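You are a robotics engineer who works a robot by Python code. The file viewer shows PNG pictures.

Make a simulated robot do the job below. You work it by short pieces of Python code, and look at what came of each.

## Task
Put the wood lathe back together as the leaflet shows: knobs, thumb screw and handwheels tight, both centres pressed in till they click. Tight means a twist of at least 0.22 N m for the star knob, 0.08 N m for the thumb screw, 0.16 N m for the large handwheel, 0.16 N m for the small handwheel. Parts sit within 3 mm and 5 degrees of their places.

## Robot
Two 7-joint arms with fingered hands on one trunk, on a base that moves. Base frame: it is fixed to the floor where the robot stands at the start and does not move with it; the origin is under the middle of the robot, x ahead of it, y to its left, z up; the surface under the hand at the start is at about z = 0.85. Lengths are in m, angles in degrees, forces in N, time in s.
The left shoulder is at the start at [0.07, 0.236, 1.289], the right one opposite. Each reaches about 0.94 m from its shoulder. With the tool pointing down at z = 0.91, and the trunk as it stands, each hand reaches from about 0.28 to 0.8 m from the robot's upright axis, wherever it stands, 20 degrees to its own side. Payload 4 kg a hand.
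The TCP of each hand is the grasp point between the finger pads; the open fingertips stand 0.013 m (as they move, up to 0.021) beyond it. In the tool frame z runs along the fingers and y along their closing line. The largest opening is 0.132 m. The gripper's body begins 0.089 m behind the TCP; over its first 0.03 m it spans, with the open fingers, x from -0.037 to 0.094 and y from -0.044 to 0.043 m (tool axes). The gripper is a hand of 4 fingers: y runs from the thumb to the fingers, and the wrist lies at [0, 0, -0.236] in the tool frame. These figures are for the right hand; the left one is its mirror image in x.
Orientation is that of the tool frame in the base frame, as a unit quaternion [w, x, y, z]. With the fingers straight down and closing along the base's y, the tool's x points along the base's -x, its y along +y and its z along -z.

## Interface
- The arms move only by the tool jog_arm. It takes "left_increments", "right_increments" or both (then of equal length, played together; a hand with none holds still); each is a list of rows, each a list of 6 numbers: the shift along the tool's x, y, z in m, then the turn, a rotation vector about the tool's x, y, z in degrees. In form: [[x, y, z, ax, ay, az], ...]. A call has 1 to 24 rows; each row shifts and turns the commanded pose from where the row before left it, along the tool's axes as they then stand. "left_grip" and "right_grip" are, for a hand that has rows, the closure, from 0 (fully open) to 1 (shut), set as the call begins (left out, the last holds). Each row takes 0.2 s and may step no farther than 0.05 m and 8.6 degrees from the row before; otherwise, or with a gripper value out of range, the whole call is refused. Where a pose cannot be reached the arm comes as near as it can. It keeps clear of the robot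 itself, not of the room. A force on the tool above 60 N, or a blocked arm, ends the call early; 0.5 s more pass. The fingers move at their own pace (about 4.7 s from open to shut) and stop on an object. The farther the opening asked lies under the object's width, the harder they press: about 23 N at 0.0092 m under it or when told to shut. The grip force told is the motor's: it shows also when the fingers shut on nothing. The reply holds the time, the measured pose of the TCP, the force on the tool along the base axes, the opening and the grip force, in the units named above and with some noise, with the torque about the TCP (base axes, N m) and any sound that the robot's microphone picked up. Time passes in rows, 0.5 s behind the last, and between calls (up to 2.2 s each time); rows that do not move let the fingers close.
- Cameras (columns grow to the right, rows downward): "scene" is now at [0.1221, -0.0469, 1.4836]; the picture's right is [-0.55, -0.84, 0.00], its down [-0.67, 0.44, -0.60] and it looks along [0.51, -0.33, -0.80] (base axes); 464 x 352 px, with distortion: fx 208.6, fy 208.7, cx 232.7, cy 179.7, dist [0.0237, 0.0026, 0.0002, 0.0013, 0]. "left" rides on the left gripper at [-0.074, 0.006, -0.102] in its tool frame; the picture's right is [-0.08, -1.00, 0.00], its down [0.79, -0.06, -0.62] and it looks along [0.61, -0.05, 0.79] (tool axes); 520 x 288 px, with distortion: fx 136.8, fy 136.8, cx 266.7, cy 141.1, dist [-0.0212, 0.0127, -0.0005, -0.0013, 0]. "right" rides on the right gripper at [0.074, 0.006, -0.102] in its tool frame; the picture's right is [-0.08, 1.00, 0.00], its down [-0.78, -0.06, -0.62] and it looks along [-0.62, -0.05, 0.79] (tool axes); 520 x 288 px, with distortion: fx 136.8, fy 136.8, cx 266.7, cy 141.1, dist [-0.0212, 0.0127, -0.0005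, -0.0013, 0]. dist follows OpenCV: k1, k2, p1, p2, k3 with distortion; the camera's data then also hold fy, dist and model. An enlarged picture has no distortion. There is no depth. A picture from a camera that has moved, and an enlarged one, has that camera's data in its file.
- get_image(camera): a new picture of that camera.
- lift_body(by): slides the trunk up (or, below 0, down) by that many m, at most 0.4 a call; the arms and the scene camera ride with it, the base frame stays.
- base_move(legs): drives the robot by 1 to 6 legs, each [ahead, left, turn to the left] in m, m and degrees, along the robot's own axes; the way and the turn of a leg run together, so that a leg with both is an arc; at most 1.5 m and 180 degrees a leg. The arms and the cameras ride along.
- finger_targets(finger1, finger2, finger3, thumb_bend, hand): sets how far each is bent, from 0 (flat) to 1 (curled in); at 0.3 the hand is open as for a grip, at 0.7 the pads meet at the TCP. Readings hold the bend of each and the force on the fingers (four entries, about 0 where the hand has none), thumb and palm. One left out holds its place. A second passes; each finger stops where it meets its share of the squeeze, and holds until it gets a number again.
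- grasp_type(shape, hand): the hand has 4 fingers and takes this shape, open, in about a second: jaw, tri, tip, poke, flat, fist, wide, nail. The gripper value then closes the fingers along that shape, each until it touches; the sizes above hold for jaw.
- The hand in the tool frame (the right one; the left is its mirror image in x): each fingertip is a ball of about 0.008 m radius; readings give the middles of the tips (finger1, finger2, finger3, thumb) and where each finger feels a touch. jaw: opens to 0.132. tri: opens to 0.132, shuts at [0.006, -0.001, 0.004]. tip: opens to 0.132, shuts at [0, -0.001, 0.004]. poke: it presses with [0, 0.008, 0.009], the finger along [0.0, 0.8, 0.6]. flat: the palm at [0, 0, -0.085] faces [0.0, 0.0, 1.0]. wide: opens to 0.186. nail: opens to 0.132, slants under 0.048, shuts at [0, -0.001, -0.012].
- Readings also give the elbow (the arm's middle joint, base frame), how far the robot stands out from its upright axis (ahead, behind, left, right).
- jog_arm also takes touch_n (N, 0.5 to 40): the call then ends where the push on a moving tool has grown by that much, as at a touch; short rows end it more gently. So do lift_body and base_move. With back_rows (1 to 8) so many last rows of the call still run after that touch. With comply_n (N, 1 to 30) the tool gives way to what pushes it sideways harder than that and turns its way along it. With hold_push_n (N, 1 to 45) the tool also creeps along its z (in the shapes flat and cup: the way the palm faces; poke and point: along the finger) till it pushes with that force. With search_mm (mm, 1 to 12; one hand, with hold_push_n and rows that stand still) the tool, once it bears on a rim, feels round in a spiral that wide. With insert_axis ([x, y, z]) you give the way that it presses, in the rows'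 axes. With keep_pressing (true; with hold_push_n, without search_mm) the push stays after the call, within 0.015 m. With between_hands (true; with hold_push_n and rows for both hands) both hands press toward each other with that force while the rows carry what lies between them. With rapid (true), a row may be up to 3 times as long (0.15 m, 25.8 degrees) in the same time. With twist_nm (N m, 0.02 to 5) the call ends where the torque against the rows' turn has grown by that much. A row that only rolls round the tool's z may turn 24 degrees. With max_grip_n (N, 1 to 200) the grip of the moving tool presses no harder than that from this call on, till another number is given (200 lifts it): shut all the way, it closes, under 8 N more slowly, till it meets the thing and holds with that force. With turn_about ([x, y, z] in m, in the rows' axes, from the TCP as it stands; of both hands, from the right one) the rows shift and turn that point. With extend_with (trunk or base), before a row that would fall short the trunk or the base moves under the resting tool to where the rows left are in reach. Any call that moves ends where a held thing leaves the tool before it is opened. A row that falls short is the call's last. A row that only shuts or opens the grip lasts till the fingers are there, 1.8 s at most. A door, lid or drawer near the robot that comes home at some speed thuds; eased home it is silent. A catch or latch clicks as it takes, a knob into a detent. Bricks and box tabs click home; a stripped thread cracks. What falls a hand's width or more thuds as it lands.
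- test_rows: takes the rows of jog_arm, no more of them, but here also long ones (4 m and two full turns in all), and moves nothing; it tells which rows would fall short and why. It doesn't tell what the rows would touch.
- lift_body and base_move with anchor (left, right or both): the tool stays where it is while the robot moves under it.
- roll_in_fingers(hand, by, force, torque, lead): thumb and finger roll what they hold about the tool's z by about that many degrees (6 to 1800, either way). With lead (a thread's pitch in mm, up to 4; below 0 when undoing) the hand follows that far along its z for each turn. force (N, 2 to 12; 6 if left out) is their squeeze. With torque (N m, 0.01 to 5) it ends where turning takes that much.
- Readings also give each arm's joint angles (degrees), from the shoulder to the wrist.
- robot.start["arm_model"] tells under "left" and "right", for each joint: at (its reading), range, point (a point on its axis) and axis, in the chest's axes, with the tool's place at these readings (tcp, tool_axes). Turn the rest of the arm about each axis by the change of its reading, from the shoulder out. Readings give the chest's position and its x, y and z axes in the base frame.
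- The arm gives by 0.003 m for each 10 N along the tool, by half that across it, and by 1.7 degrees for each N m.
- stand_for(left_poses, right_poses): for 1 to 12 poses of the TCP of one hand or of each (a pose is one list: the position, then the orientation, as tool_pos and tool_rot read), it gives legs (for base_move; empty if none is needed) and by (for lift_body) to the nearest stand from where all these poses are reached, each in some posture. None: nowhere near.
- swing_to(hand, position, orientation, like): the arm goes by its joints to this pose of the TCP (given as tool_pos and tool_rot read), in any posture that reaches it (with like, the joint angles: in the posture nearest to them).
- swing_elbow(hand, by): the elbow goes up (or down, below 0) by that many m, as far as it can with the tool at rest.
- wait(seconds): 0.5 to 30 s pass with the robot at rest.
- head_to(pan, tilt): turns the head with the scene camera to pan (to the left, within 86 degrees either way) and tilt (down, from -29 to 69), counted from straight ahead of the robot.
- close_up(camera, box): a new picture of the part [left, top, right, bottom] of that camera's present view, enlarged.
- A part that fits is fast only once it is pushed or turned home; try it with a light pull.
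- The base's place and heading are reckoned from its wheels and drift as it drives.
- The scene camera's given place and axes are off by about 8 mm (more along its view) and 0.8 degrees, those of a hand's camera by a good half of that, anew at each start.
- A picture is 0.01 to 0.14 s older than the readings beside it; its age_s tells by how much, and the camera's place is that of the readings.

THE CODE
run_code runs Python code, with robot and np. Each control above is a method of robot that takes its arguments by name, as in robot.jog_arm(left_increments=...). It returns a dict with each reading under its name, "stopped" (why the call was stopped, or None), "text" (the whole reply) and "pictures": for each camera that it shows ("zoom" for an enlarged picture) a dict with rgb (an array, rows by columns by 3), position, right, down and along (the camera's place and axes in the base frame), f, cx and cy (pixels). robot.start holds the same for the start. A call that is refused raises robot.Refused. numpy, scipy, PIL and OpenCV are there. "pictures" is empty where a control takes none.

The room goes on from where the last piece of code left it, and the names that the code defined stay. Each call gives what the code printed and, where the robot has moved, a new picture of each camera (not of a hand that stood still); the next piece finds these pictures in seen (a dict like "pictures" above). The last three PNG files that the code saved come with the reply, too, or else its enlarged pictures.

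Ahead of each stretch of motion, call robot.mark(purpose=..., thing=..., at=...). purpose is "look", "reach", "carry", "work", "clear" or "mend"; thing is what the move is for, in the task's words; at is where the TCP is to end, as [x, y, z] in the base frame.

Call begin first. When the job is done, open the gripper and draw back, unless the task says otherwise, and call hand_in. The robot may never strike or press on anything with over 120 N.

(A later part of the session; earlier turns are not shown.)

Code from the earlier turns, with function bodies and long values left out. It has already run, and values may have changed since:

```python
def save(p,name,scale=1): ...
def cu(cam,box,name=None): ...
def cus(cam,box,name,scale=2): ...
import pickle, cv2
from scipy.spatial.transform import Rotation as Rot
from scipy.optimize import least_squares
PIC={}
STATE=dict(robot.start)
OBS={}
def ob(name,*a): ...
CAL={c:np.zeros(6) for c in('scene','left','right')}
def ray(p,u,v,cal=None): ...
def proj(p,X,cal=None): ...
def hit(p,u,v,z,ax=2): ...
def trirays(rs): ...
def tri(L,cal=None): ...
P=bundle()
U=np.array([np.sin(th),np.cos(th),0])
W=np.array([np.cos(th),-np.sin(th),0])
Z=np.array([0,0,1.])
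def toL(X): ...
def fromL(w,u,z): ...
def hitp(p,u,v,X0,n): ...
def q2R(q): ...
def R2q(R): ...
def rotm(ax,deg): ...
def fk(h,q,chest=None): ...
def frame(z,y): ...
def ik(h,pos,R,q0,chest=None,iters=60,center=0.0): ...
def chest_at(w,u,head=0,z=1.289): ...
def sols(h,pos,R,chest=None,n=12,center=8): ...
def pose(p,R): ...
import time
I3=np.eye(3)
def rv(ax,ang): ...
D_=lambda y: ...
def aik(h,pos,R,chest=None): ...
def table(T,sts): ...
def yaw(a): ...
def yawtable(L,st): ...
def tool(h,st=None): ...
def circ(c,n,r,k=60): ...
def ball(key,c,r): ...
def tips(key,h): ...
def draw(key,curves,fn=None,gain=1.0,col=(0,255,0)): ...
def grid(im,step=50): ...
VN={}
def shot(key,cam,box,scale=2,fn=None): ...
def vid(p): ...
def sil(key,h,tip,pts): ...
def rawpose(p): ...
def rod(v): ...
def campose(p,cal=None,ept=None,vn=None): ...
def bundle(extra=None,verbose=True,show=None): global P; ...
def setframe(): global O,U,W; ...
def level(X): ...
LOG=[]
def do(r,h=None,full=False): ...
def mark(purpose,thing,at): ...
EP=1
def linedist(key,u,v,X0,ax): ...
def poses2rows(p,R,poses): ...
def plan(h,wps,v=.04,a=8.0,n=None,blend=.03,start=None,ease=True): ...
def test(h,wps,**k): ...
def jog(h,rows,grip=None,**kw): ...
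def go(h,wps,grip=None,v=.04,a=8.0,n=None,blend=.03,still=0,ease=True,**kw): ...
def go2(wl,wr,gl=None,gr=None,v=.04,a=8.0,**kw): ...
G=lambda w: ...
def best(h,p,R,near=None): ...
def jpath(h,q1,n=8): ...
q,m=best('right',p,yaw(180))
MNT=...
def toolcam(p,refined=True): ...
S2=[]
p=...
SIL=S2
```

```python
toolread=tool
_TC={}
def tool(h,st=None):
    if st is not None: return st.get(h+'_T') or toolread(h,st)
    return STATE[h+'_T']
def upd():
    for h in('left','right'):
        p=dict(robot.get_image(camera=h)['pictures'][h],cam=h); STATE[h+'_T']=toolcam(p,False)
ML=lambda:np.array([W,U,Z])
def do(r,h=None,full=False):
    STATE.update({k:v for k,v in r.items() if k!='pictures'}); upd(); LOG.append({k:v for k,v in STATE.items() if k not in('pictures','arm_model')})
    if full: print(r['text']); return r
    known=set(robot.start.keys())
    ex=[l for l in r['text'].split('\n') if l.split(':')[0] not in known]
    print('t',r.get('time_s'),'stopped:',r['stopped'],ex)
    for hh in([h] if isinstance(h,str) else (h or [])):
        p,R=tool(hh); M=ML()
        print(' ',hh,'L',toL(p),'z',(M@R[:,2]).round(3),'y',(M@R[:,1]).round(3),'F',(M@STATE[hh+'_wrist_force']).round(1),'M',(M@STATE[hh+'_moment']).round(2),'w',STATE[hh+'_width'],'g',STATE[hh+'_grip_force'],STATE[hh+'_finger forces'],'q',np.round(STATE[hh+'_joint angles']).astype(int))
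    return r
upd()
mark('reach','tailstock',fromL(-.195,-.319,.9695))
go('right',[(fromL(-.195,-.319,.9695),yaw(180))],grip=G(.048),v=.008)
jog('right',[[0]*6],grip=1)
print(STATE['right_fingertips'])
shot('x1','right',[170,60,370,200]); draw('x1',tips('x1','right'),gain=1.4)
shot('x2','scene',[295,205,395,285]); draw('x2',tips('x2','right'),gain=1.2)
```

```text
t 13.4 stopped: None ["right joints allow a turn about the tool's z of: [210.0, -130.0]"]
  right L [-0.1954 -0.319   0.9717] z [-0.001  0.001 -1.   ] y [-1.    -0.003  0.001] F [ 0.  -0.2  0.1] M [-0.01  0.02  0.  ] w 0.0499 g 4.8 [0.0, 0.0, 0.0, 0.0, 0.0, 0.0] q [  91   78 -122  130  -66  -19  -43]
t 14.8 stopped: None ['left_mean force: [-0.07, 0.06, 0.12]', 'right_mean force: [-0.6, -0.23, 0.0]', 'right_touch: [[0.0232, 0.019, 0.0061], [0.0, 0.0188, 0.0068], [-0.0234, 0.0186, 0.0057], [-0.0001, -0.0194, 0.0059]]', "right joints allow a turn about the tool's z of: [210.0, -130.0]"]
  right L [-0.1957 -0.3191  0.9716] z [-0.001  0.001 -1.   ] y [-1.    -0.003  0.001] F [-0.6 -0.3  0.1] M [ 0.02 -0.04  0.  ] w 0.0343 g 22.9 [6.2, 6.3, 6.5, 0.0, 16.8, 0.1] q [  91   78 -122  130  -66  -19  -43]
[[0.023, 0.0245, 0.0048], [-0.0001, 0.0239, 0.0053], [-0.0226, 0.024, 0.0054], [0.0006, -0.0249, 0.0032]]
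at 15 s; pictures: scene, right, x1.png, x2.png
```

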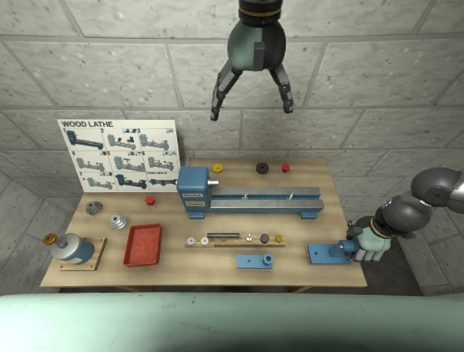

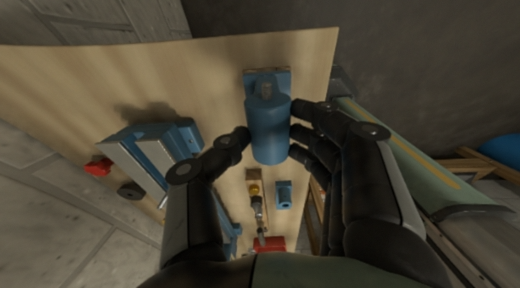

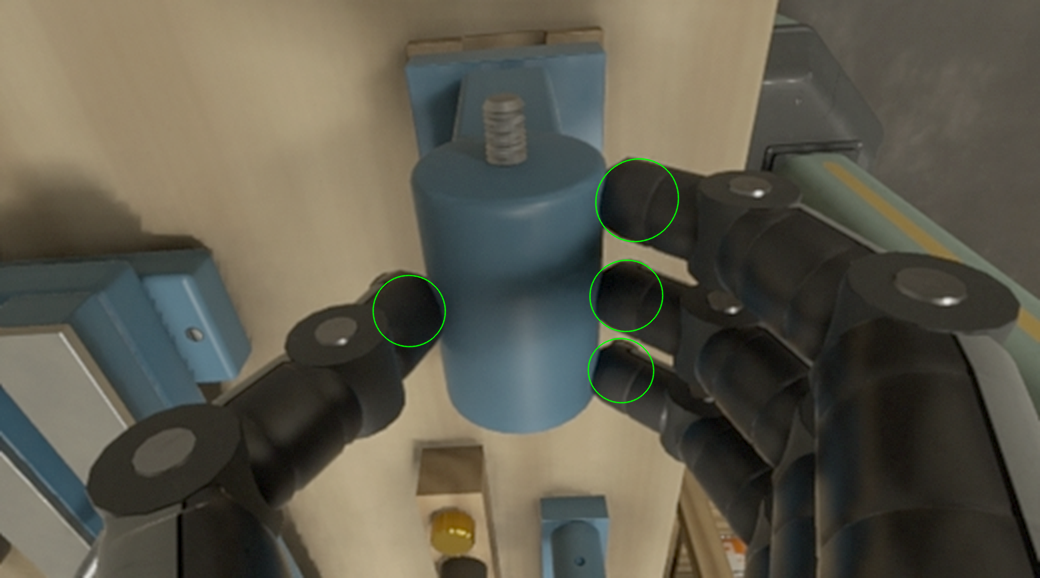

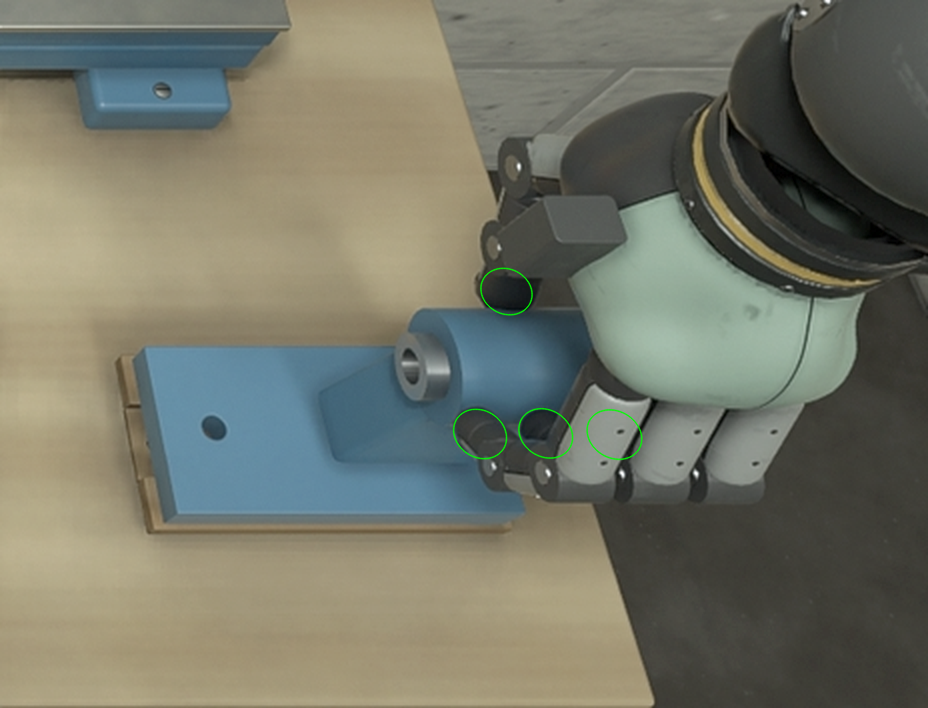

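```python
CMD={h:tool(h) for h in('left','right')}
def adv(h,rows):
    p,R=CMD[h]
    for r in rows: p=p+R@np.array(r[:3]); R=R@Rot.from_rotvec(r[3:],degrees=True).as_matrix()
    CMD[h]=(p,R)
def sync(h,r=None,kw={}):
    p,R=tool(h)
    if r is None or r['stopped'] or any(k in kw for k in('hold_push_n','comply_n','turn_about')) or np.linalg.norm(p-CMD[h][0])>.005: CMD[h]=(p,R)
def jog(h,rows,grip=None,**kw):
    if grip is not None: kw[h+'_grip']=float(grip)
    r=do(robot.jog_arm(**{h+'_increments':[[float(a) for a in r] for r in rows]},**kw),h); adv(h,rows); sync(h,r,kw); return r
_plan=plan
def plan(h,wps,v=.04,a=8.0,n=None,blend=.03,start=None,ease=True): return _plan(h,wps,v,a,n,blend,start or CMD[h],ease)
def go2(wl,wr,gl=None,gr=None,v=.04,a=8.0,blend=.03,**kw):
    n=max(len(plan('left',wl,v,a)[0]),len(plan('right',wr,v,a)[0])); L=plan('left',wl,v,a,n,blend)[0]; Rr=plan('right',wr,v,a,n,blend)[0]
    for i in range(0,n,24):
        k=dict(kw)
        if i==0 and gl is not None: k['left_grip']=float(gl)
        if i==0 and gr is not None: k['right_grip']=float(gr)
        r=do(robot.jog_arm(left_increments=L[i:i+24],right_increments=Rr[i:i+24],**k),['left','right'])
        adv('left',L[i:i+24]); adv('right',Rr[i:i+24]); sync('left',r,kw); sync('right',r,kw)
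        if r['stopped']: break
    return r
mark('mend','tailstock',fromL(-.1953,-.319,.9625))
jog('right',[[0]*6],grip=G(.044))
go('right',[fromL(-.1953,-.319,.9625)],v=.006)
jog('right',[[0]*6],grip=1)
```

```text
t 16.0 stopped: None ['left_mean force: [0.11, 0.21, -0.26]', 'right_mean force: [-0.82, -0.15, 0.53]', "right joints allow a turn about the tool's z of: [210.0, -130.0]"]
  right L [-0.195  -0.3191  0.9716] z [-0.     0.001 -1.   ] y [-1.    -0.003  0.   ] F [-0.1 -0.3  0.2] M [ 0.01 -0.01  0.02] w 0.0426 g 0.0 [0.1, 0.0, 0.1, 0.1, 0.0, 0.0] q [  91   78 -122  130  -65  -19  -43]
t 16.9 stopped: None ["right joints allow a turn about the tool's z of: [210.0, -130.0]"]
  right L [-0.1949 -0.3198  0.9618] z [ 0.     0.001 -1.   ] y [-1.    -0.003 -0.   ] F [-0.4 -0.1  0. ] M [-0.01  0.03  0.01] w 0.0437 g 0.1 [0.0, 0.0, 0.0, 0.0, 0.0, 0.0] q [  90   77 -122  129  -64  -20  -44]
t 18.5 stopped: None ['left_mean force: [0.09, 0.12, -0.13]', 'right_mean force: [-0.74, 0.29, -0.08]', 'right_touch: [[0.0228, 0.0201, 0.004], [-0.0001, 0.0198, 0.0039], [-0.0225, 0.0205, 0.0037], [0.0006, -0.0201, 0.003]]', "right joints allow a turn about the tool's z of: [210.0, -130.0]"]
  right L [-0.1952 -0.3191  0.9606] z [-0.004  0.003 -1.   ] y [-1.    -0.001  0.004] F [-1.  -0.1  0.1] M [ 0.02  0.04 -0.04] w 0.0351 g 22.9 [7.2, 7.2, 6.7, 0.0, 20.1, 0.0] q [  90   77 -122  129  -64  -19  -43]
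at 19 s; pictures: scene, right
```

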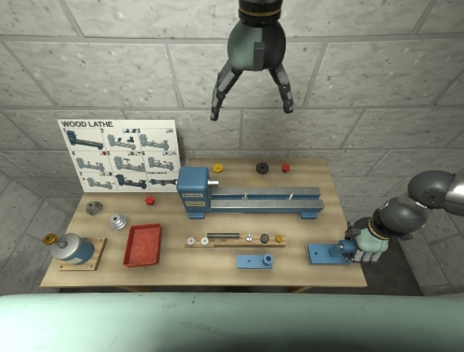

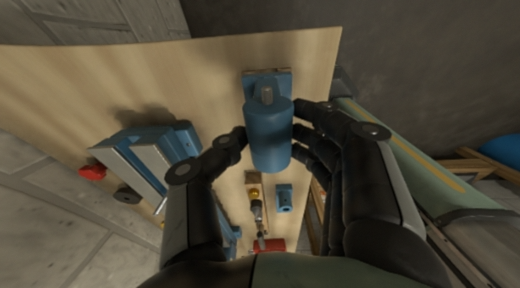

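```python
wp=[fromL(-.19,-.317,1.02),fromL(-.12,-.285,1.075),fromL(-.0003,-.2521,1.076)]
test('right',wp,v=.02)
mark('carry','tailstock',fromL(0,-.2521,1.0275))
r=go('right',[fromL(-.1953,-.319,.982)],v=.008)
print(STATE['right_touch'])
if not r['stopped'] and STATE['right_width']>.033:
    go('right',wp,v=.022,blend=.025)
shot('s3a','scene',[268,140,358,208]); shot('l3a','left',[275,25,415,103]); shot('r3a','right',[170,40,370,200])
```

```text
15 rows: every row is in reach
right fingertips at the last pose, as now bent (base frame): [[0.487, -0.588, 1.072], [0.49, -0.565, 1.072], [0.492, -0.543, 1.072], [0.54, -0.571, 1.074]]
t 20.3 stopped: None ['right_touch: [[0.0225, 0.0202, 0.0043], [-0.0005, 0.0194, 0.0045], [-0.0224, 0.0197, 0.0041], [-0.0006, -0.0197, 0.0021]]', "right joints allow a turn about the tool's z of: [210.0, -130.0]"]
  right L [-0.195  -0.3198  0.9816] z [-0.002 -0.    -1.   ] y [-1.    -0.003  0.002] F [ 0.4 -0.1 -9.7] M [-0.15  0.02 -0.01] w 0.0349 g 23.1 [7.3, 7.1, 8.0, 0.0, 21.8, 0.1] q [  92   79 -120  131  -68  -18  -41]
[[0.0225, 0.0202, 0.0043], [-0.0005, 0.0194, 0.0045], [-0.0224, 0.0197, 0.0041], [-0.0006, -0.0197, 0.0021]]
t 23.4 stopped: None ['right_touch: [[0.0225, 0.0203, 0.0035], [-0.0001, 0.0201, 0.0041], [-0.0235, 0.0198, 0.004], [-0.0001, -0.0202, 0.0022]]', "right joints allow a turn about the tool's z of: [210.0, -140.0]"]
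  right L [ 0.0012 -0.2534  1.075 ] z [-0.001 -0.002 -1.   ] y [-1.    -0.004  0.001] F [ 0.4  0.2 -9.1] M [-0.1   0.   -0.03] w 0.0348 g 22.8 [7.3, 7.2, 8.0, 0.0, 21.9, 0.0] q [ 105   49 -116  104  -74    6  -36]
at 23 s; pictures: scene, right, s3a.png, l3a.png, r3a.png
```

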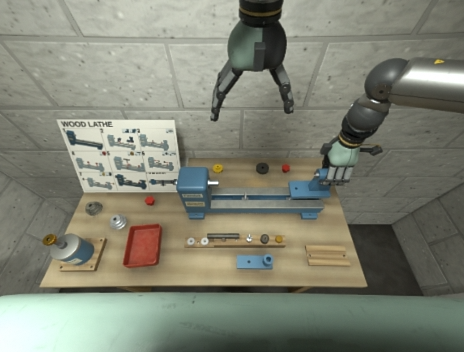

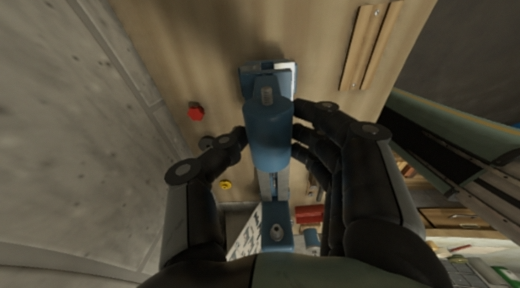

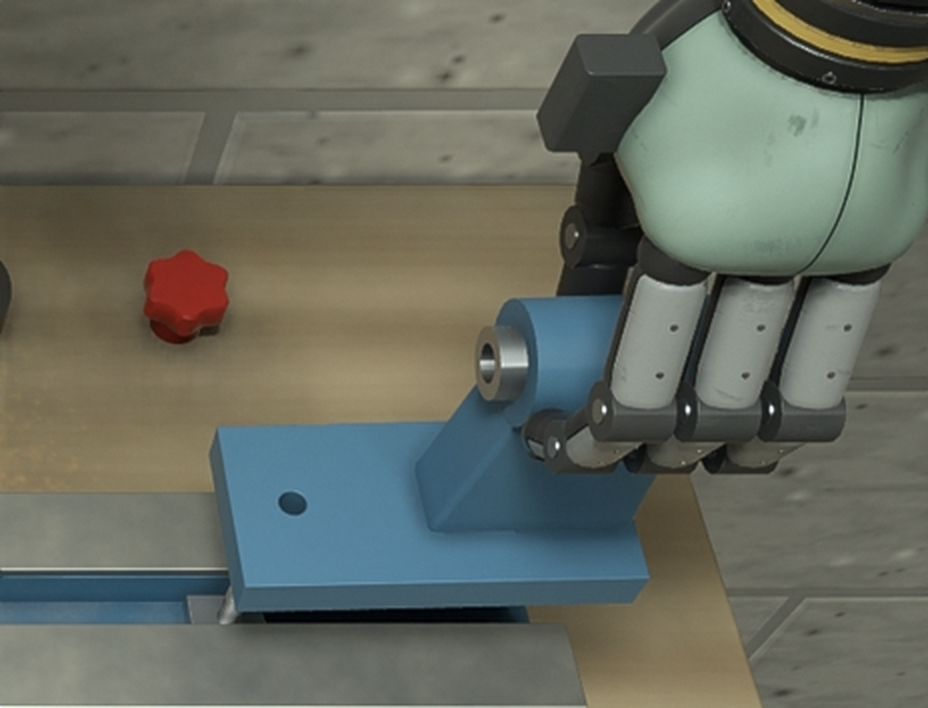

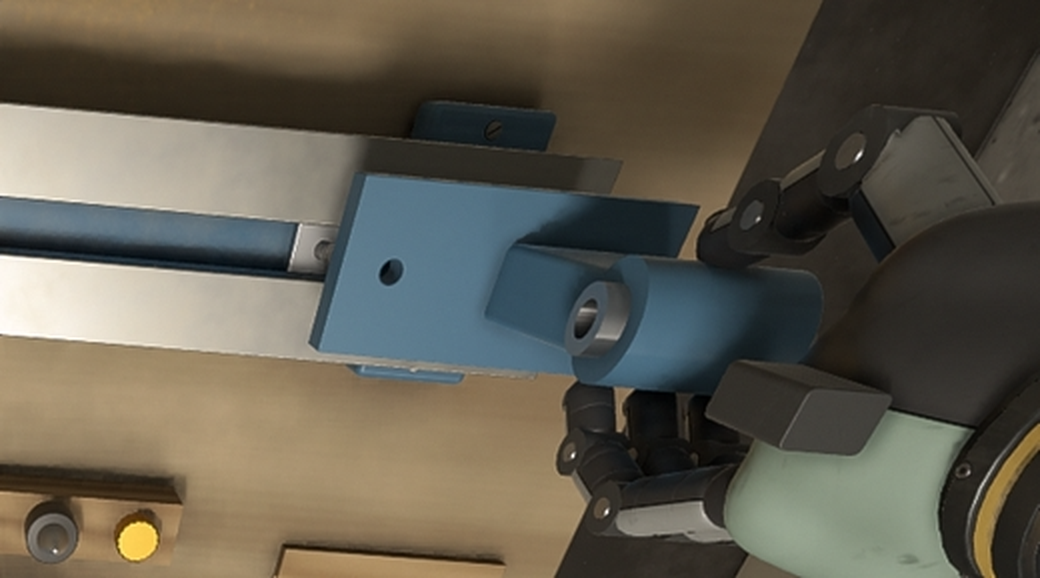

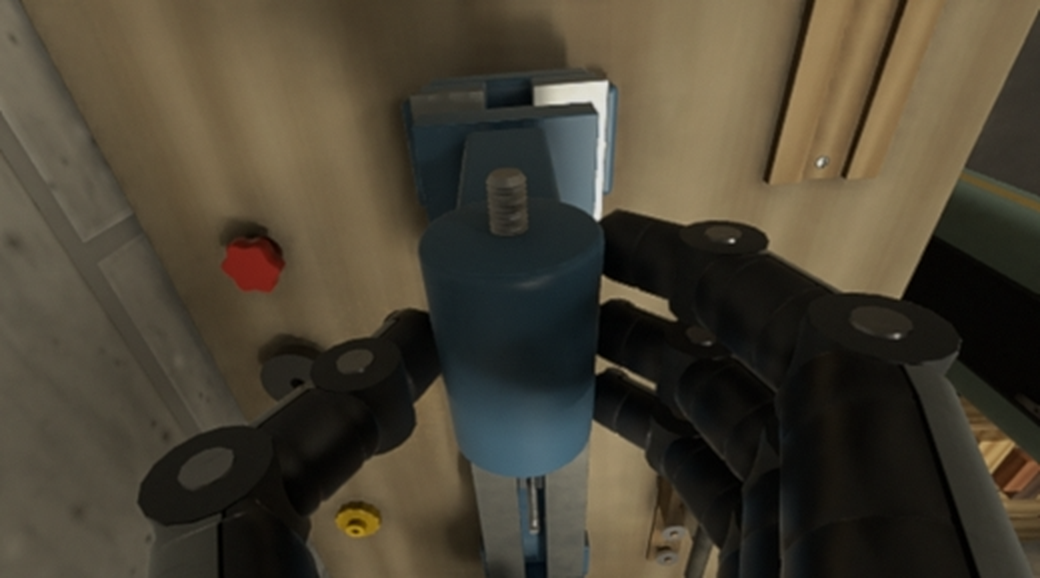

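```python
STATIC=['stud1','stud2','footL','footR','rs0','rs1','bedFR','bedFRi','bedBRi','bedBR','rackRF','rackRB']
DIST={'scene':[0.0237,0.0026,0.0002,0.0013,0],'left':[-0.0212,0.0127,-0.0005,-0.0013,0]}; DIST['right']=DIST['left']
def cur(cam): return dict(robot.get_image(camera=cam)['pictures'][cam],cam=cam,ep=EP)
def pix(p,X):
    o,R=campose(p); c=(np.asarray(X)-o)@R
    if c[2]<.01: return None
    return cv2.projectPoints(c[None],np.zeros(3),np.zeros(3),np.array([[p['f'],0,p['cx']],[0,p['f'],p['cy']],[0,0,1.]]),np.array(DIST[p['cam']]))[0].ravel()
def look(key,cam,X,wd=None,fn=None,p=None):
    p=p or cur(cam); uv=pix(p,X); H,Wd=p['rgb'].shape[:2]; wd=wd or (78 if cam=='scene' else 88); ht=wd*H/Wd
    l=np.clip(uv[0]-wd/2,0,Wd-wd); t=np.clip(uv[1]-ht/2,0,H-ht)
    return shot(key,cam,[l,t,l+wd,t+ht],fn=fn)
def ortho(p,X,half,res=.0002,a=None,b=None,grey=True):
    a=-U if a is None else a; b=-W if b is None else b
    g=np.arange(-half,half+res/2,res); Gd=X+g[None,:,None]*a+g[:,None,None]*b; uv=proj(p,Gd).astype(np.float32)
    im=cv2.remap(p['rgb'],uv[...,0],uv[...,1],cv2.INTER_LINEAR)
    return im.astype(np.float32) if grey else im
def resect(p,obs,verbose=True):
    v=vid(p)
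    def res(x):
        r=[x/np.r_[[.0008]*3,[np.radians(.15)]*3]]
        for X,q,u,vv in obs:
            o,R=campose(q,vn={v:x}); d=R@np.array([(u-q['cx'])/q['f'],(vv-q['cy'])/q['f'],1]); d/=np.linalg.norm(d); r.append(np.cross(X-o,d)/.0003)
        return np.concatenate(r)
    s=least_squares(res,np.zeros(6),loss='soft_l1',x_scale=.001); VN[v]=s.x
    if verbose: print(p['cam'],'resect',(s.x[:3]*1000).round(1),np.degrees(s.x[3:]).round(2),'res',(np.linalg.norm(res(s.x)[6:].reshape(-1,3),axis=1)*.3).round(1))
def autolm(cam,names=None,thr=.72,keep=None):
    p=cur(cam); o,_=campose(p); H,Wd=p['rgb'].shape[:2]; obs=[]; used=[]
    for n in names or STATIC:
        uv=pix(p,P[n])
        if uv is None or not(8<uv[0]<Wd-8 and 8<uv[1]<H-8): continue
        key=(keep or '_')+n; q=look(key,cam,P[n],p=p,fn='/tmp/_x.png'); d=(P[n]-o)/np.linalg.norm(P[n]-o); big=ortho(q,P[n],.014); bestm=(0,)
        for k,u,v in sorted([ob_ for ob_ in OBS[n] if ob_[0]!=key],key=lambda ob_:-ray(*ob_)[1]@d)[:3]:
            Xr=hit(k,u,v,P[n][2]); t=ortho(PIC[k],Xr,.005 if n.startswith('stud') else .008)
            m=cv2.matchTemplate(big,t,cv2.TM_CCOEFF_NORMED); _,mx,_,loc=cv2.minMaxLoc(m)
            if mx>bestm[0]: c=(m.shape[0]-1)/2; bestm=(mx,P[n]-U*(loc[0]-c)*.0002-W*(loc[1]-c)*.0002)
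        if bestm[0]>thr and np.linalg.norm(bestm[1]-P[n])<.005:
            u,v=proj(q,bestm[1]); obs.append((P[n],q,u,v)); used.append(n)
            if keep: ob(n,key,u,v)
    print(used,end=' ')
    if obs: resect(p,obs)
def rigid(model,obs,x0):
    def res(x):
        R=rod(x[3:]); r=[]
        for n,k,u,v in obs:
            X=fromL(*(x[:3]+R@np.array(model[n]))); o,d=ray(k,u,v); r.append(np.cross(X-o,d)*1000)
        return np.concatenate(r)
    s=least_squares(res,np.r_[x0,0,0,0],x_scale=.001,loss='soft_l1',f_scale=.4); print('pose L',s.x[:3],'rot about W,U,Z',np.degrees(s.x[3:]).round(2),'res',np.linalg.norm(res(s.x).reshape(-1,3),axis=1).round(1)); return s.x
t=time.time(); autolm('scene',[n for n in STATIC if n not in('stud2','bedBR','bedBRi')]); autolm('left',['stud1','rs0','rs1','rackRB','bedBR']); print(time.time()-t)
TAIL={n:toL(P[n])-toL(P['thole']) for n in('thole','tA','tB','tC','tD','tquill')}
x=rigid(TAIL,[('thole','s3a',292,503),('tA','s3a',217,427),('tB','s3a',244,586),('tC','s3a',649,578),('tquill','s3a',487,364),('thole','l3a',391,272),('tA','l3a',366,174),('tB','l3a',319,351),('tD','l3a',700,206),('tquill','l3a',586,319)],[0,-.173,.99])
print(toL(CMD['right'][0]))
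```

```text
['stud1', 'footL', 'footR', 'rs0', 'rs1', 'bedFR', 'rackRF', 'rackRB'] scene resect [-0.2  0.2  0.1] [0.02 0.01 0.03] res [0.4 0.1 0.5 0.1 0.1 0.1 0.3 0.1]
['stud1', 'rs0', 'rs1', 'rackRB', 'bedBR'] left resect [-0.5 -0.1  0.5] [-0.03 -0.03 -0.03] res [0.3 0.1 0.3 0.3 0.1]
17.71041464805603
pose L [ 0.0018 -0.1777  0.9872] rot about W,U,Z [-2.47 -0.44 -0.11] res [0.4 0.2 0.6 0.1 0.4 0.3 0.3 0.6 0.5 0.8]
[-0.0003 -0.2521  1.076 ]
at 23 s; pictures: _x.png
```

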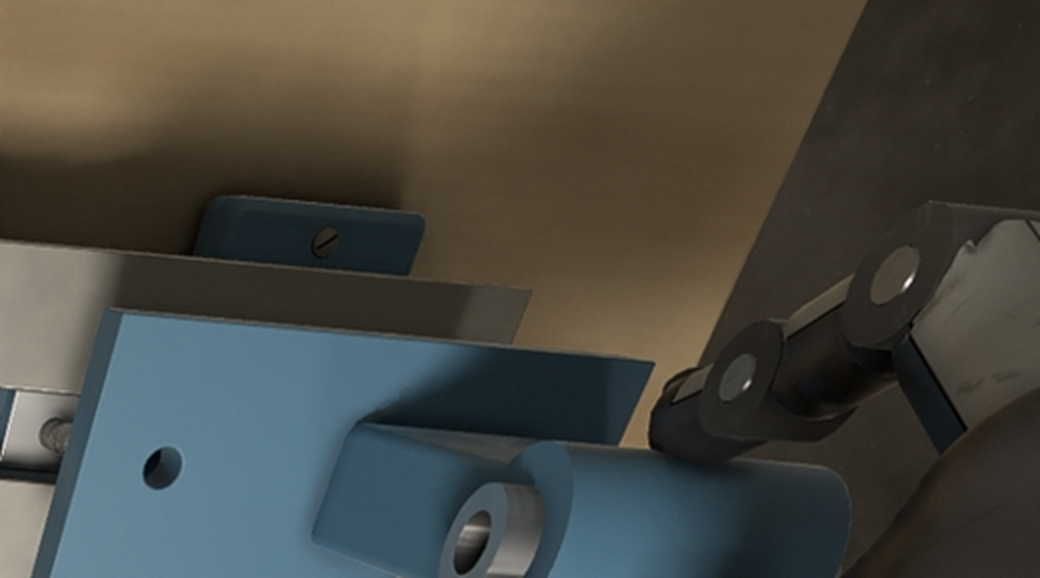

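```python
def regoal(h,x,pos,Rg=I3):
    M=ML(); p,R=CMD[h]; Rc=M.T@Rg@rod(x[3:]).T@M
    return (fromL(*pos)+Rc@(p-fromL(*x[:3])),Rc@R)
s2=toL(P['stud2'])
g=regoal('right',x,(s2[0],s2[1],.9855))
go('right',[g],v=.004,a=1.2)
r=go('right',[CMD['right'][0]-.048*Z],v=.004,ease=False,touch_n=6)
look('x1','scene',fromL(0,-.21,.96)); look('x2','left',fromL(0,-.21,.96));
```

```text
t 25.2 stopped: None ['right_touch: [[0.0231, 0.0198, 0.0041], [0.0003, 0.0202, 0.0044], [-0.0227, 0.0198, 0.0042], [0.0005, -0.019, 0.0023]]', "right joints allow a turn about the tool's z of: [210.0, -140.0]"]
  right L [ 0.     -0.2529  1.0708] z [-0.008  0.041 -0.999] y [-1.    -0.002  0.008] F [-0.   0.1 -9.1] M [-0.16 -0.02 -0.01] w 0.0348 g 23.0 [7.3, 7.2, 8.1, 0.0, 22.1, 0.0] q [ 104   51 -115  104  -72    7  -38]
t 28.3 stopped: stopped in row 13 (right hand): the force on the tool changed by as much as was asked; the commanded pose now lies on the row's line, as far along as the tool got ['right_touch: [[0.0239, 0.019, 0.004], [0.0007, 0.0192, 0.0046], [-0.0226, 0.0202, 0.0025], [0.0004, -0.02, 0.0023]]', "right joints allow a turn about the tool's z of: [210.0, -140.0]", "stopped in row 13 (right hand): the force on the tool changed by as much as was asked; the commanded pose now lies on the row's line, as far along as the tool got"]
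  right L [-0.0013 -0.2519  1.0325] z [-0.009  0.041 -0.999] y [-1.    -0.003  0.009] F [-0.5  0.1 -7.1] M [-0.14  0.03 -0.05] w 0.0352 g 22.8 [6.9, 7.5, 9.0, 0.0, 22.9, 0.0] q [ 100   50 -118  102  -68    4  -39]
at 28 s; pictures: scene, right, x1.png, x2.png
```

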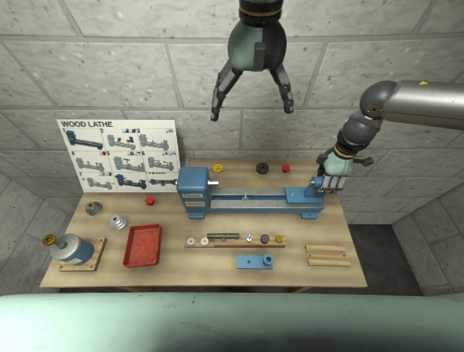

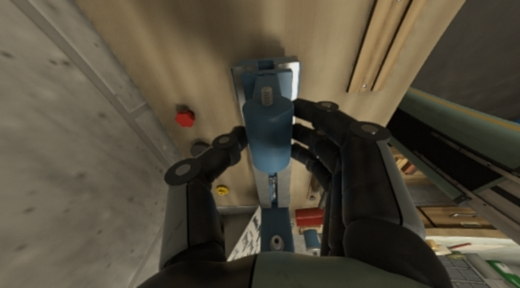

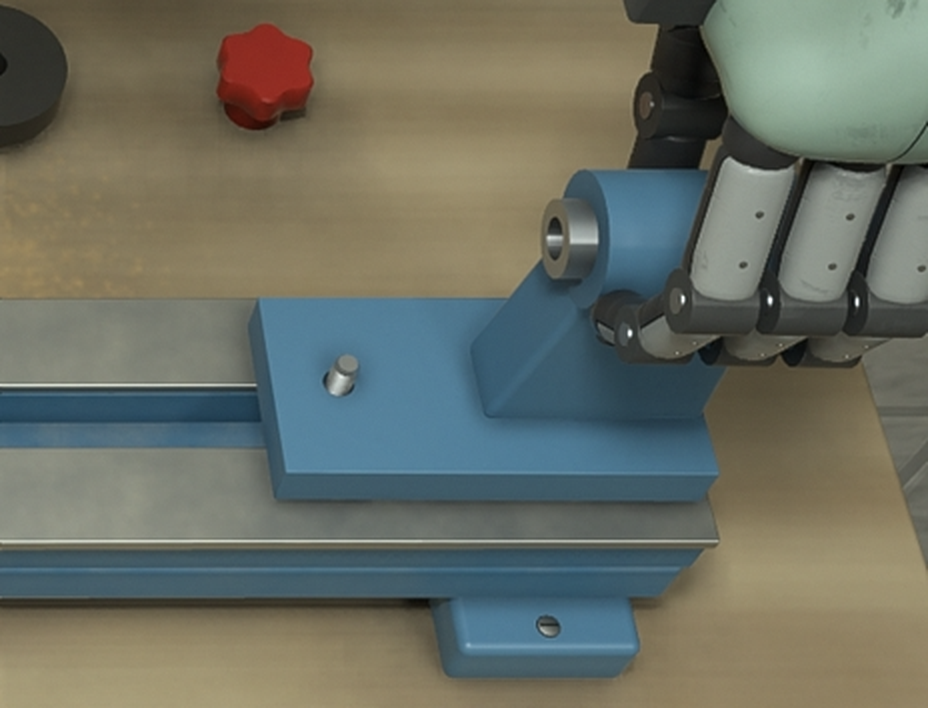

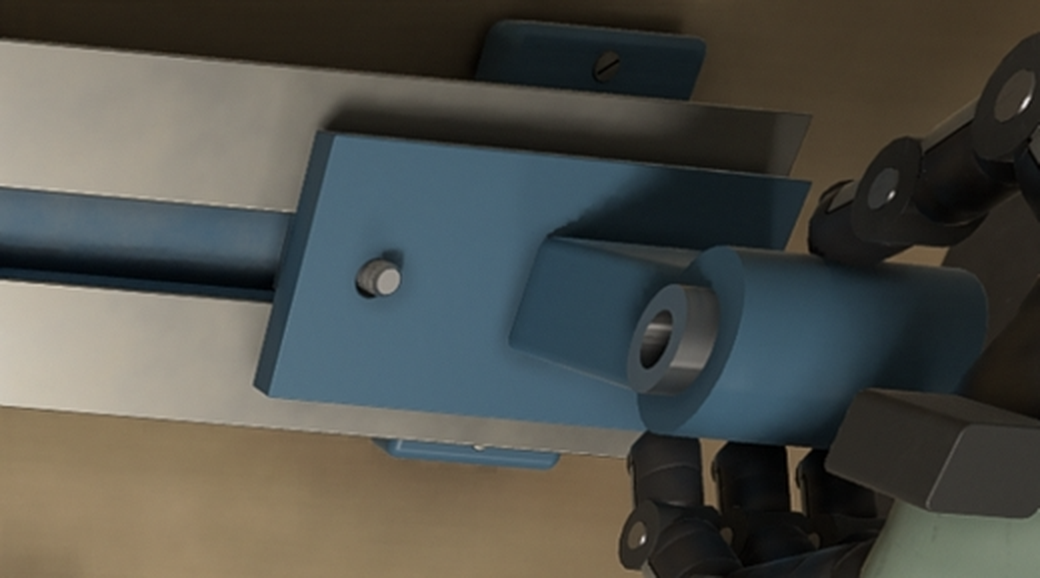

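```python
def lm(key,*a): resect(PIC[key],[(P[a[i]],PIC[key],a[i+1],a[i+2]) for i in range(0,len(a),3)])
lm('x1','stud2',347,363,'bedFR',720,541,'footR',549,626); lm('x2','stud2',388,281,'bedBR',812,115)
x=rigid(TAIL,[('tA','x1',259,298),('tB','x1',286,473),('tC','x1',719,473),('tquill','x1',554,240),('tA','x2',334,137),('tB','x2',270,396),('tD','x2',813,181),('tquill','x2',656,339)],[0,-.173,.95])
shot('x3','right',[225,45,315,95]); draw('x3',[],gain=1.5)
```

```text
scene resect [0.1 0.  0.1] [ 0.01 -0.    0.06] res [0.2 0.2 0.1]
left resect [-0.  -0.  -0.1] [ 0.03  0.02 -0.  ] res [0. 0.]
pose L [-0.0006 -0.1725  0.947 ] rot about W,U,Z [-0.12  0.37 -0.22] res [0.3 0.4 0.2 0.3 0.3 0.2 0.2 0.3]
at 28 s; pictures: x3.png
```

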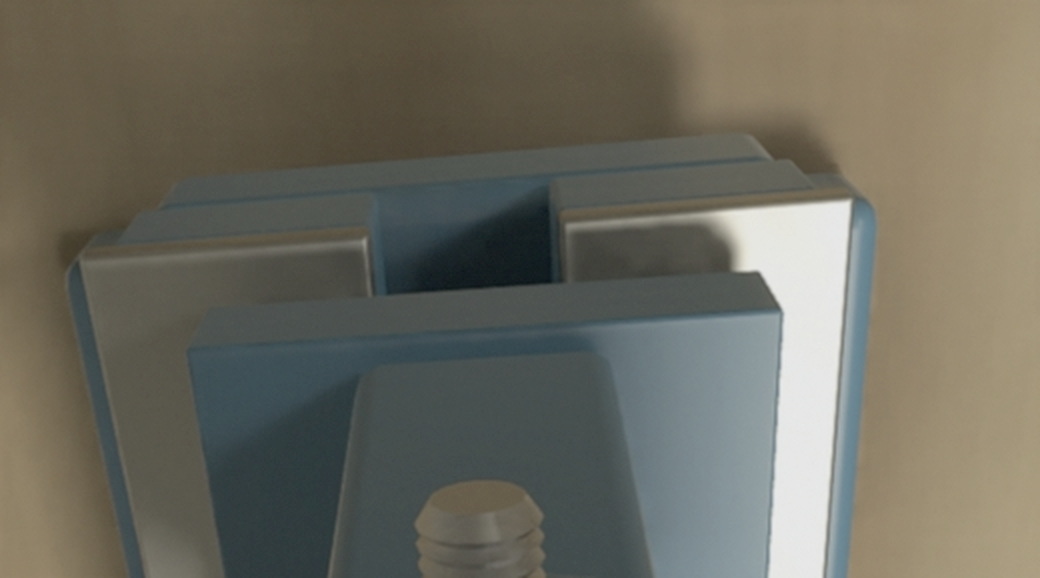

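```python
p0=CMD['right'][0]
r=go('right',[p0+.001*W,p0+.001*W-.009*Z],v=.0012,ease=False,blend=0,touch_n=9)
look('x1','scene',fromL(0,-.21,.96)); look('x2','left',fromL(0,-.21,.96)); shot('x3','right',[225,45,315,95]); draw('x3',[],gain=1.5)
```

```text
t 30.0 stopped: stopped in row 6 (right hand): the force on the tool changed by as much as was asked; the commanded pose now lies on the row's line, as far along as the tool got ['right_touch: [[0.023, 0.0182, 0.0044], [0.0004, 0.0185, 0.0038], [-0.0226, 0.0205, 0.0027], [-0.0001, -0.0201, 0.002]]', "right joints allow a turn about the tool's z of: [210.0, -140.0]", "stopped in row 6 (right hand): the force on the tool changed by as much as was asked; the commanded pose now lies on the row's line, as far along as the tool got"]
  right L [ 0.0015 -0.2521  1.0316] z [-0.011  0.042 -0.999] y [-1.    -0.003  0.011] F [-0.8  0.  -7.1] M [-0.14  0.08  0.  ] w 0.0352 g 23.0 [7.0, 7.9, 9.0, 0.0, 23.4, 0.1] q [ 100   50 -118  102  -68    4  -39]
at 30 s; pictures: scene, x1.png, x2.png, x3.png
```

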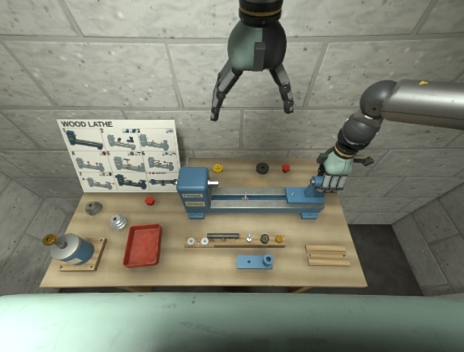

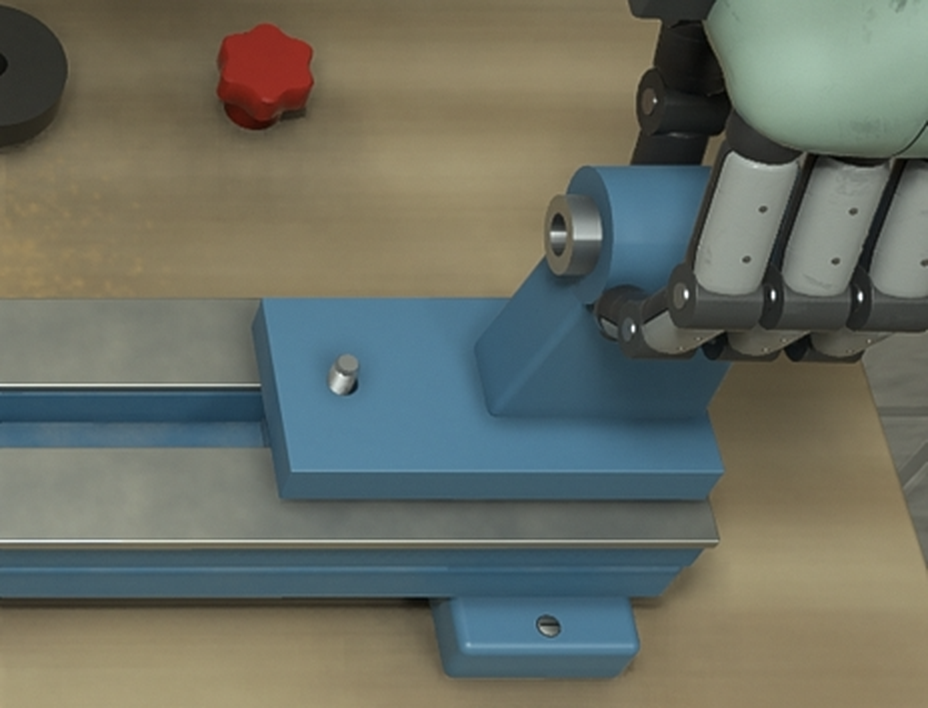

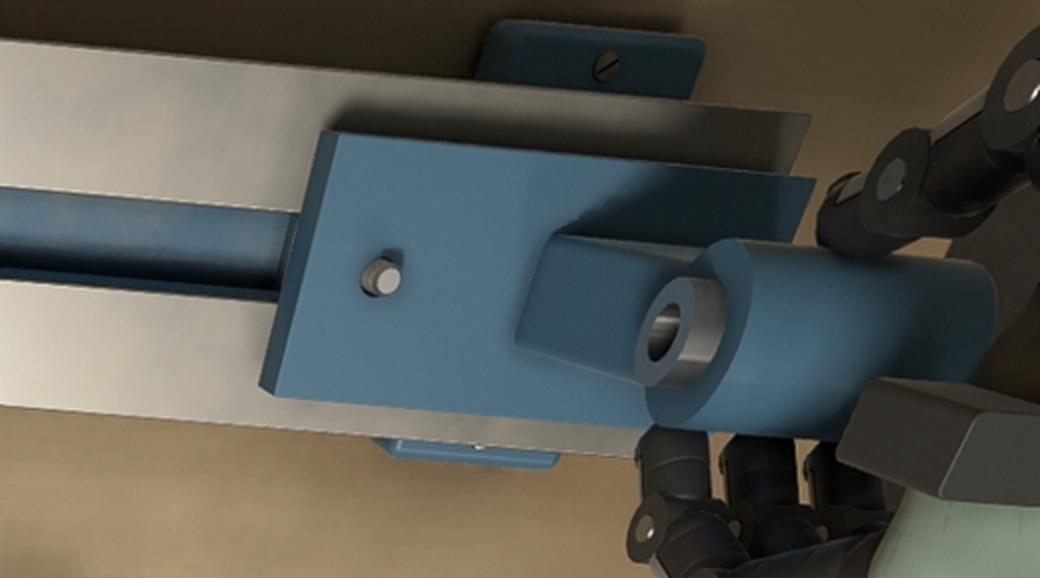

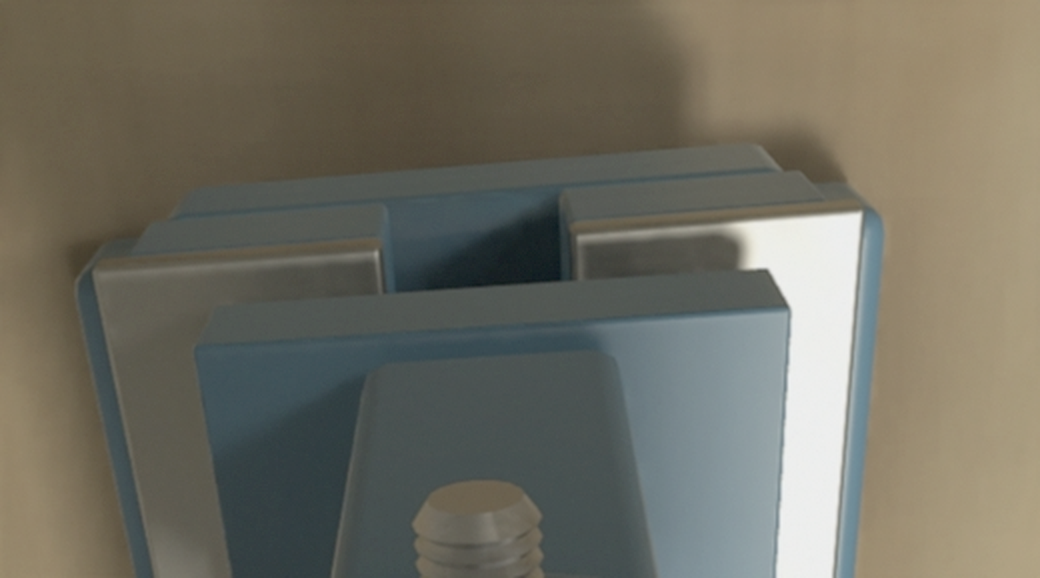

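```python
mark('mend','tailstock',fromL(0,-.2521,1.0265))
r=go('right',[CMD['right'][0]+.002*Z+.0004*U],v=.003)
look('x1','scene',fromL(0,-.21,.96)); look('x2','left',fromL(0,-.21,.96)); shot('x3','right',[225,45,315,95]); draw('x3',[],gain=1.5)
```

```text
t 30.6 stopped: None ['right_touch: [[0.0222, 0.0194, 0.004], [0.0006, 0.0194, 0.0038], [-0.0233, 0.0205, 0.0027], [-0.0003, -0.0195, 0.0015]]', "right joints allow a turn about the tool's z of: [210.0, -140.0]"]
  right L [ 0.0002 -0.2524  1.0329] z [-0.007  0.041 -0.999] y [-1.    -0.003  0.007] F [ 0.8 -0.2 -9.1] M [-0.14 -0.    0.02] w 0.0352 g 22.9 [7.0, 7.7, 9.2, 0.0, 23.2, 0.1] q [ 100   50 -118  102  -68    4  -39]
at 31 s; pictures: scene, x1.png, x2.png, x3.png
```

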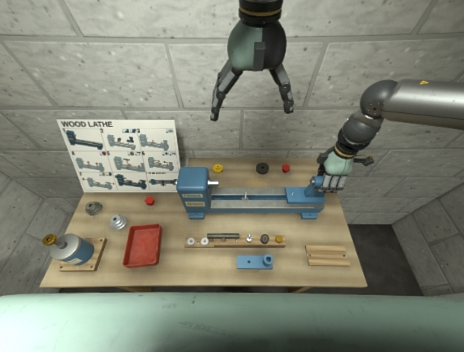

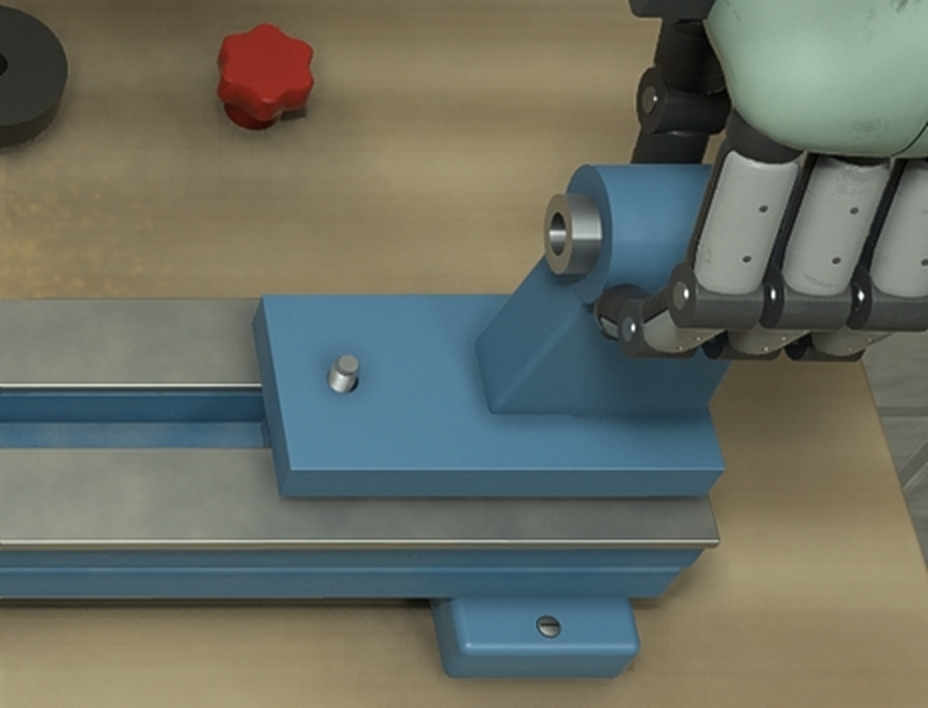

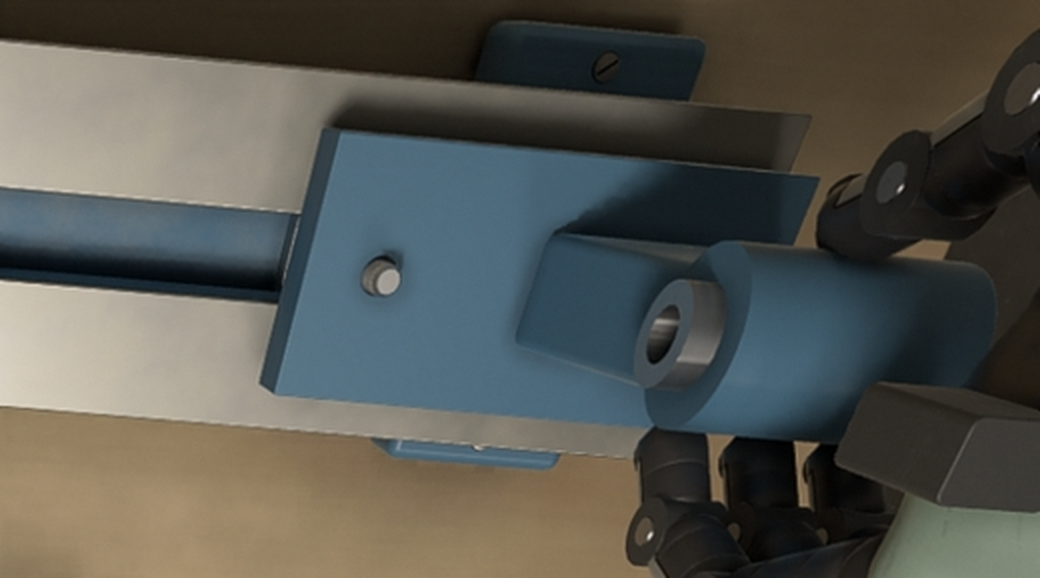

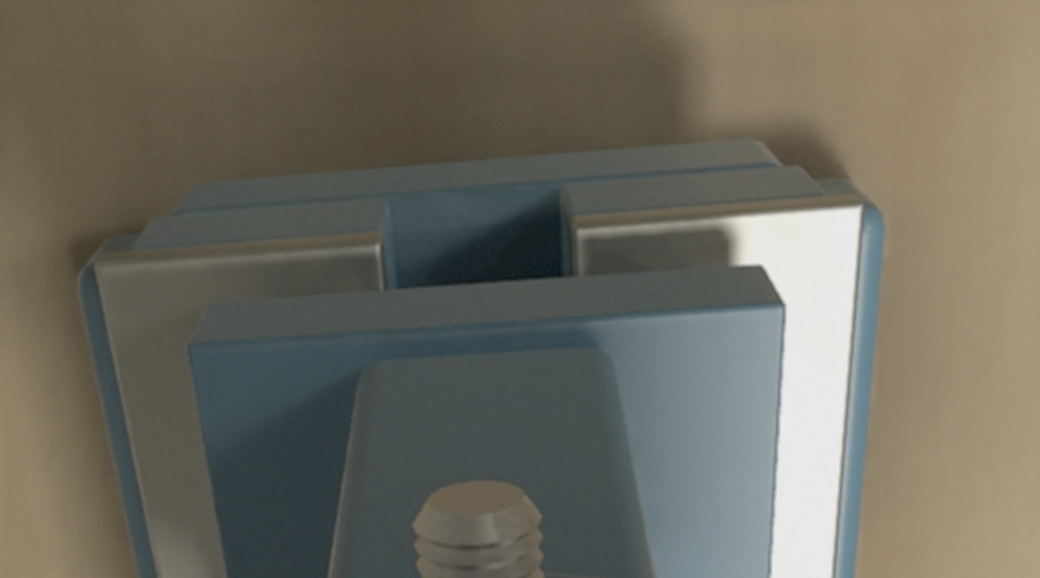

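```python
lm('x1','stud2',347,363,'bedFR',720,541,'footR',549,626); lm('x2','stud2',388,281,'bedBR',812,116); lm('x3','bedBR',100,265,'bedBRi',378,245,'bedFRi',577,229,'bedFR',861,206)
x=rigid(TAIL,[('tA','x1',264,295),('tB','x1',291,470),('tC','x1',725,470),('tquill','x1',557,233),('tA','x2',341,133),('tB','x2',276,394),('tD','x2',820,177),('tquill','x2',662,334),('tD','x3',190,346),('tC','x3',785,304)],[0,-.173,.95])
zb=x[2]-.018
print(toL(hit('x3',207,305,zb)),toL(hit('x3',762,266,zb)),toL(hitp('x1',283,496,fromL(-.0316,0,0),W)))
```

```text
scene resect [0.1 0.  0.1] [0.01 0.   0.07] res [0.2 0.2 0.1]
left resect [ 0.  -0.  -0.1] [ 0.03  0.03 -0.04] res [0.1 0.1]
right resect [ 0.1 -0.6 -0.1] [0.07 0.01 0.01] res [0.  0.2 0.3 0.1]
pose L [ 0.0002 -0.1738  0.9476] rot about W,U,Z [-0.4   0.84 -0.23] res [0.7 0.3 0.3 0.  0.1 0.2 0.4 0.2 0.3 0.3]
[ 0.032  -0.2853  0.9296] [-0.0325 -0.285   0.9296] [-0.0316 -0.154   0.9304]
at 31 s; pictures: none, as the robot has not moved
```

```python
mark('carry','tailstock',fromL(0,-.2521,1.0265))
p0=CMD['right'][0]; R0=CMD['right'][1]
def wrows(h,ds): return [list(CMD[h][1].T@np.asarray(d))+[0,0,0] for d in ds]
r=jog('right',wrows('right',[.0003*W+.0007*U,0*Z]+[-.0013*Z]*9),touch_n=12)
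look('x1','scene',fromL(0,-.21,.96)); look('x2','left',fromL(0,-.21,.96)); shot('x3','right',[225,45,315,95]); draw('x3',[],gain=1.5)
```

```text
t 33.0 stopped: None ['right_touch: [[0.0223, 0.0186, 0.0043], [-0.0003, 0.0195, 0.0044], [-0.0227, 0.0199, 0.0027], [-0.0003, -0.0194, 0.0021]]', "right joints allow a turn about the tool's z of: [210.0, -140.0]"]
  right L [-0.0001 -0.2528  1.0261] z [-0.002  0.042 -0.999] y [-1.    -0.003  0.002] F [-2.2 -0.3  1.1] M [-0.11 -0.08 -0.02] w 0.0353 g 23.2 [7.2, 8.2, 9.0, 0.0, 22.1, 0.0] q [  99   50 -118  102  -67    4  -39]
at 33 s; pictures: scene, right, x1.png, x2.png, x3.png
```

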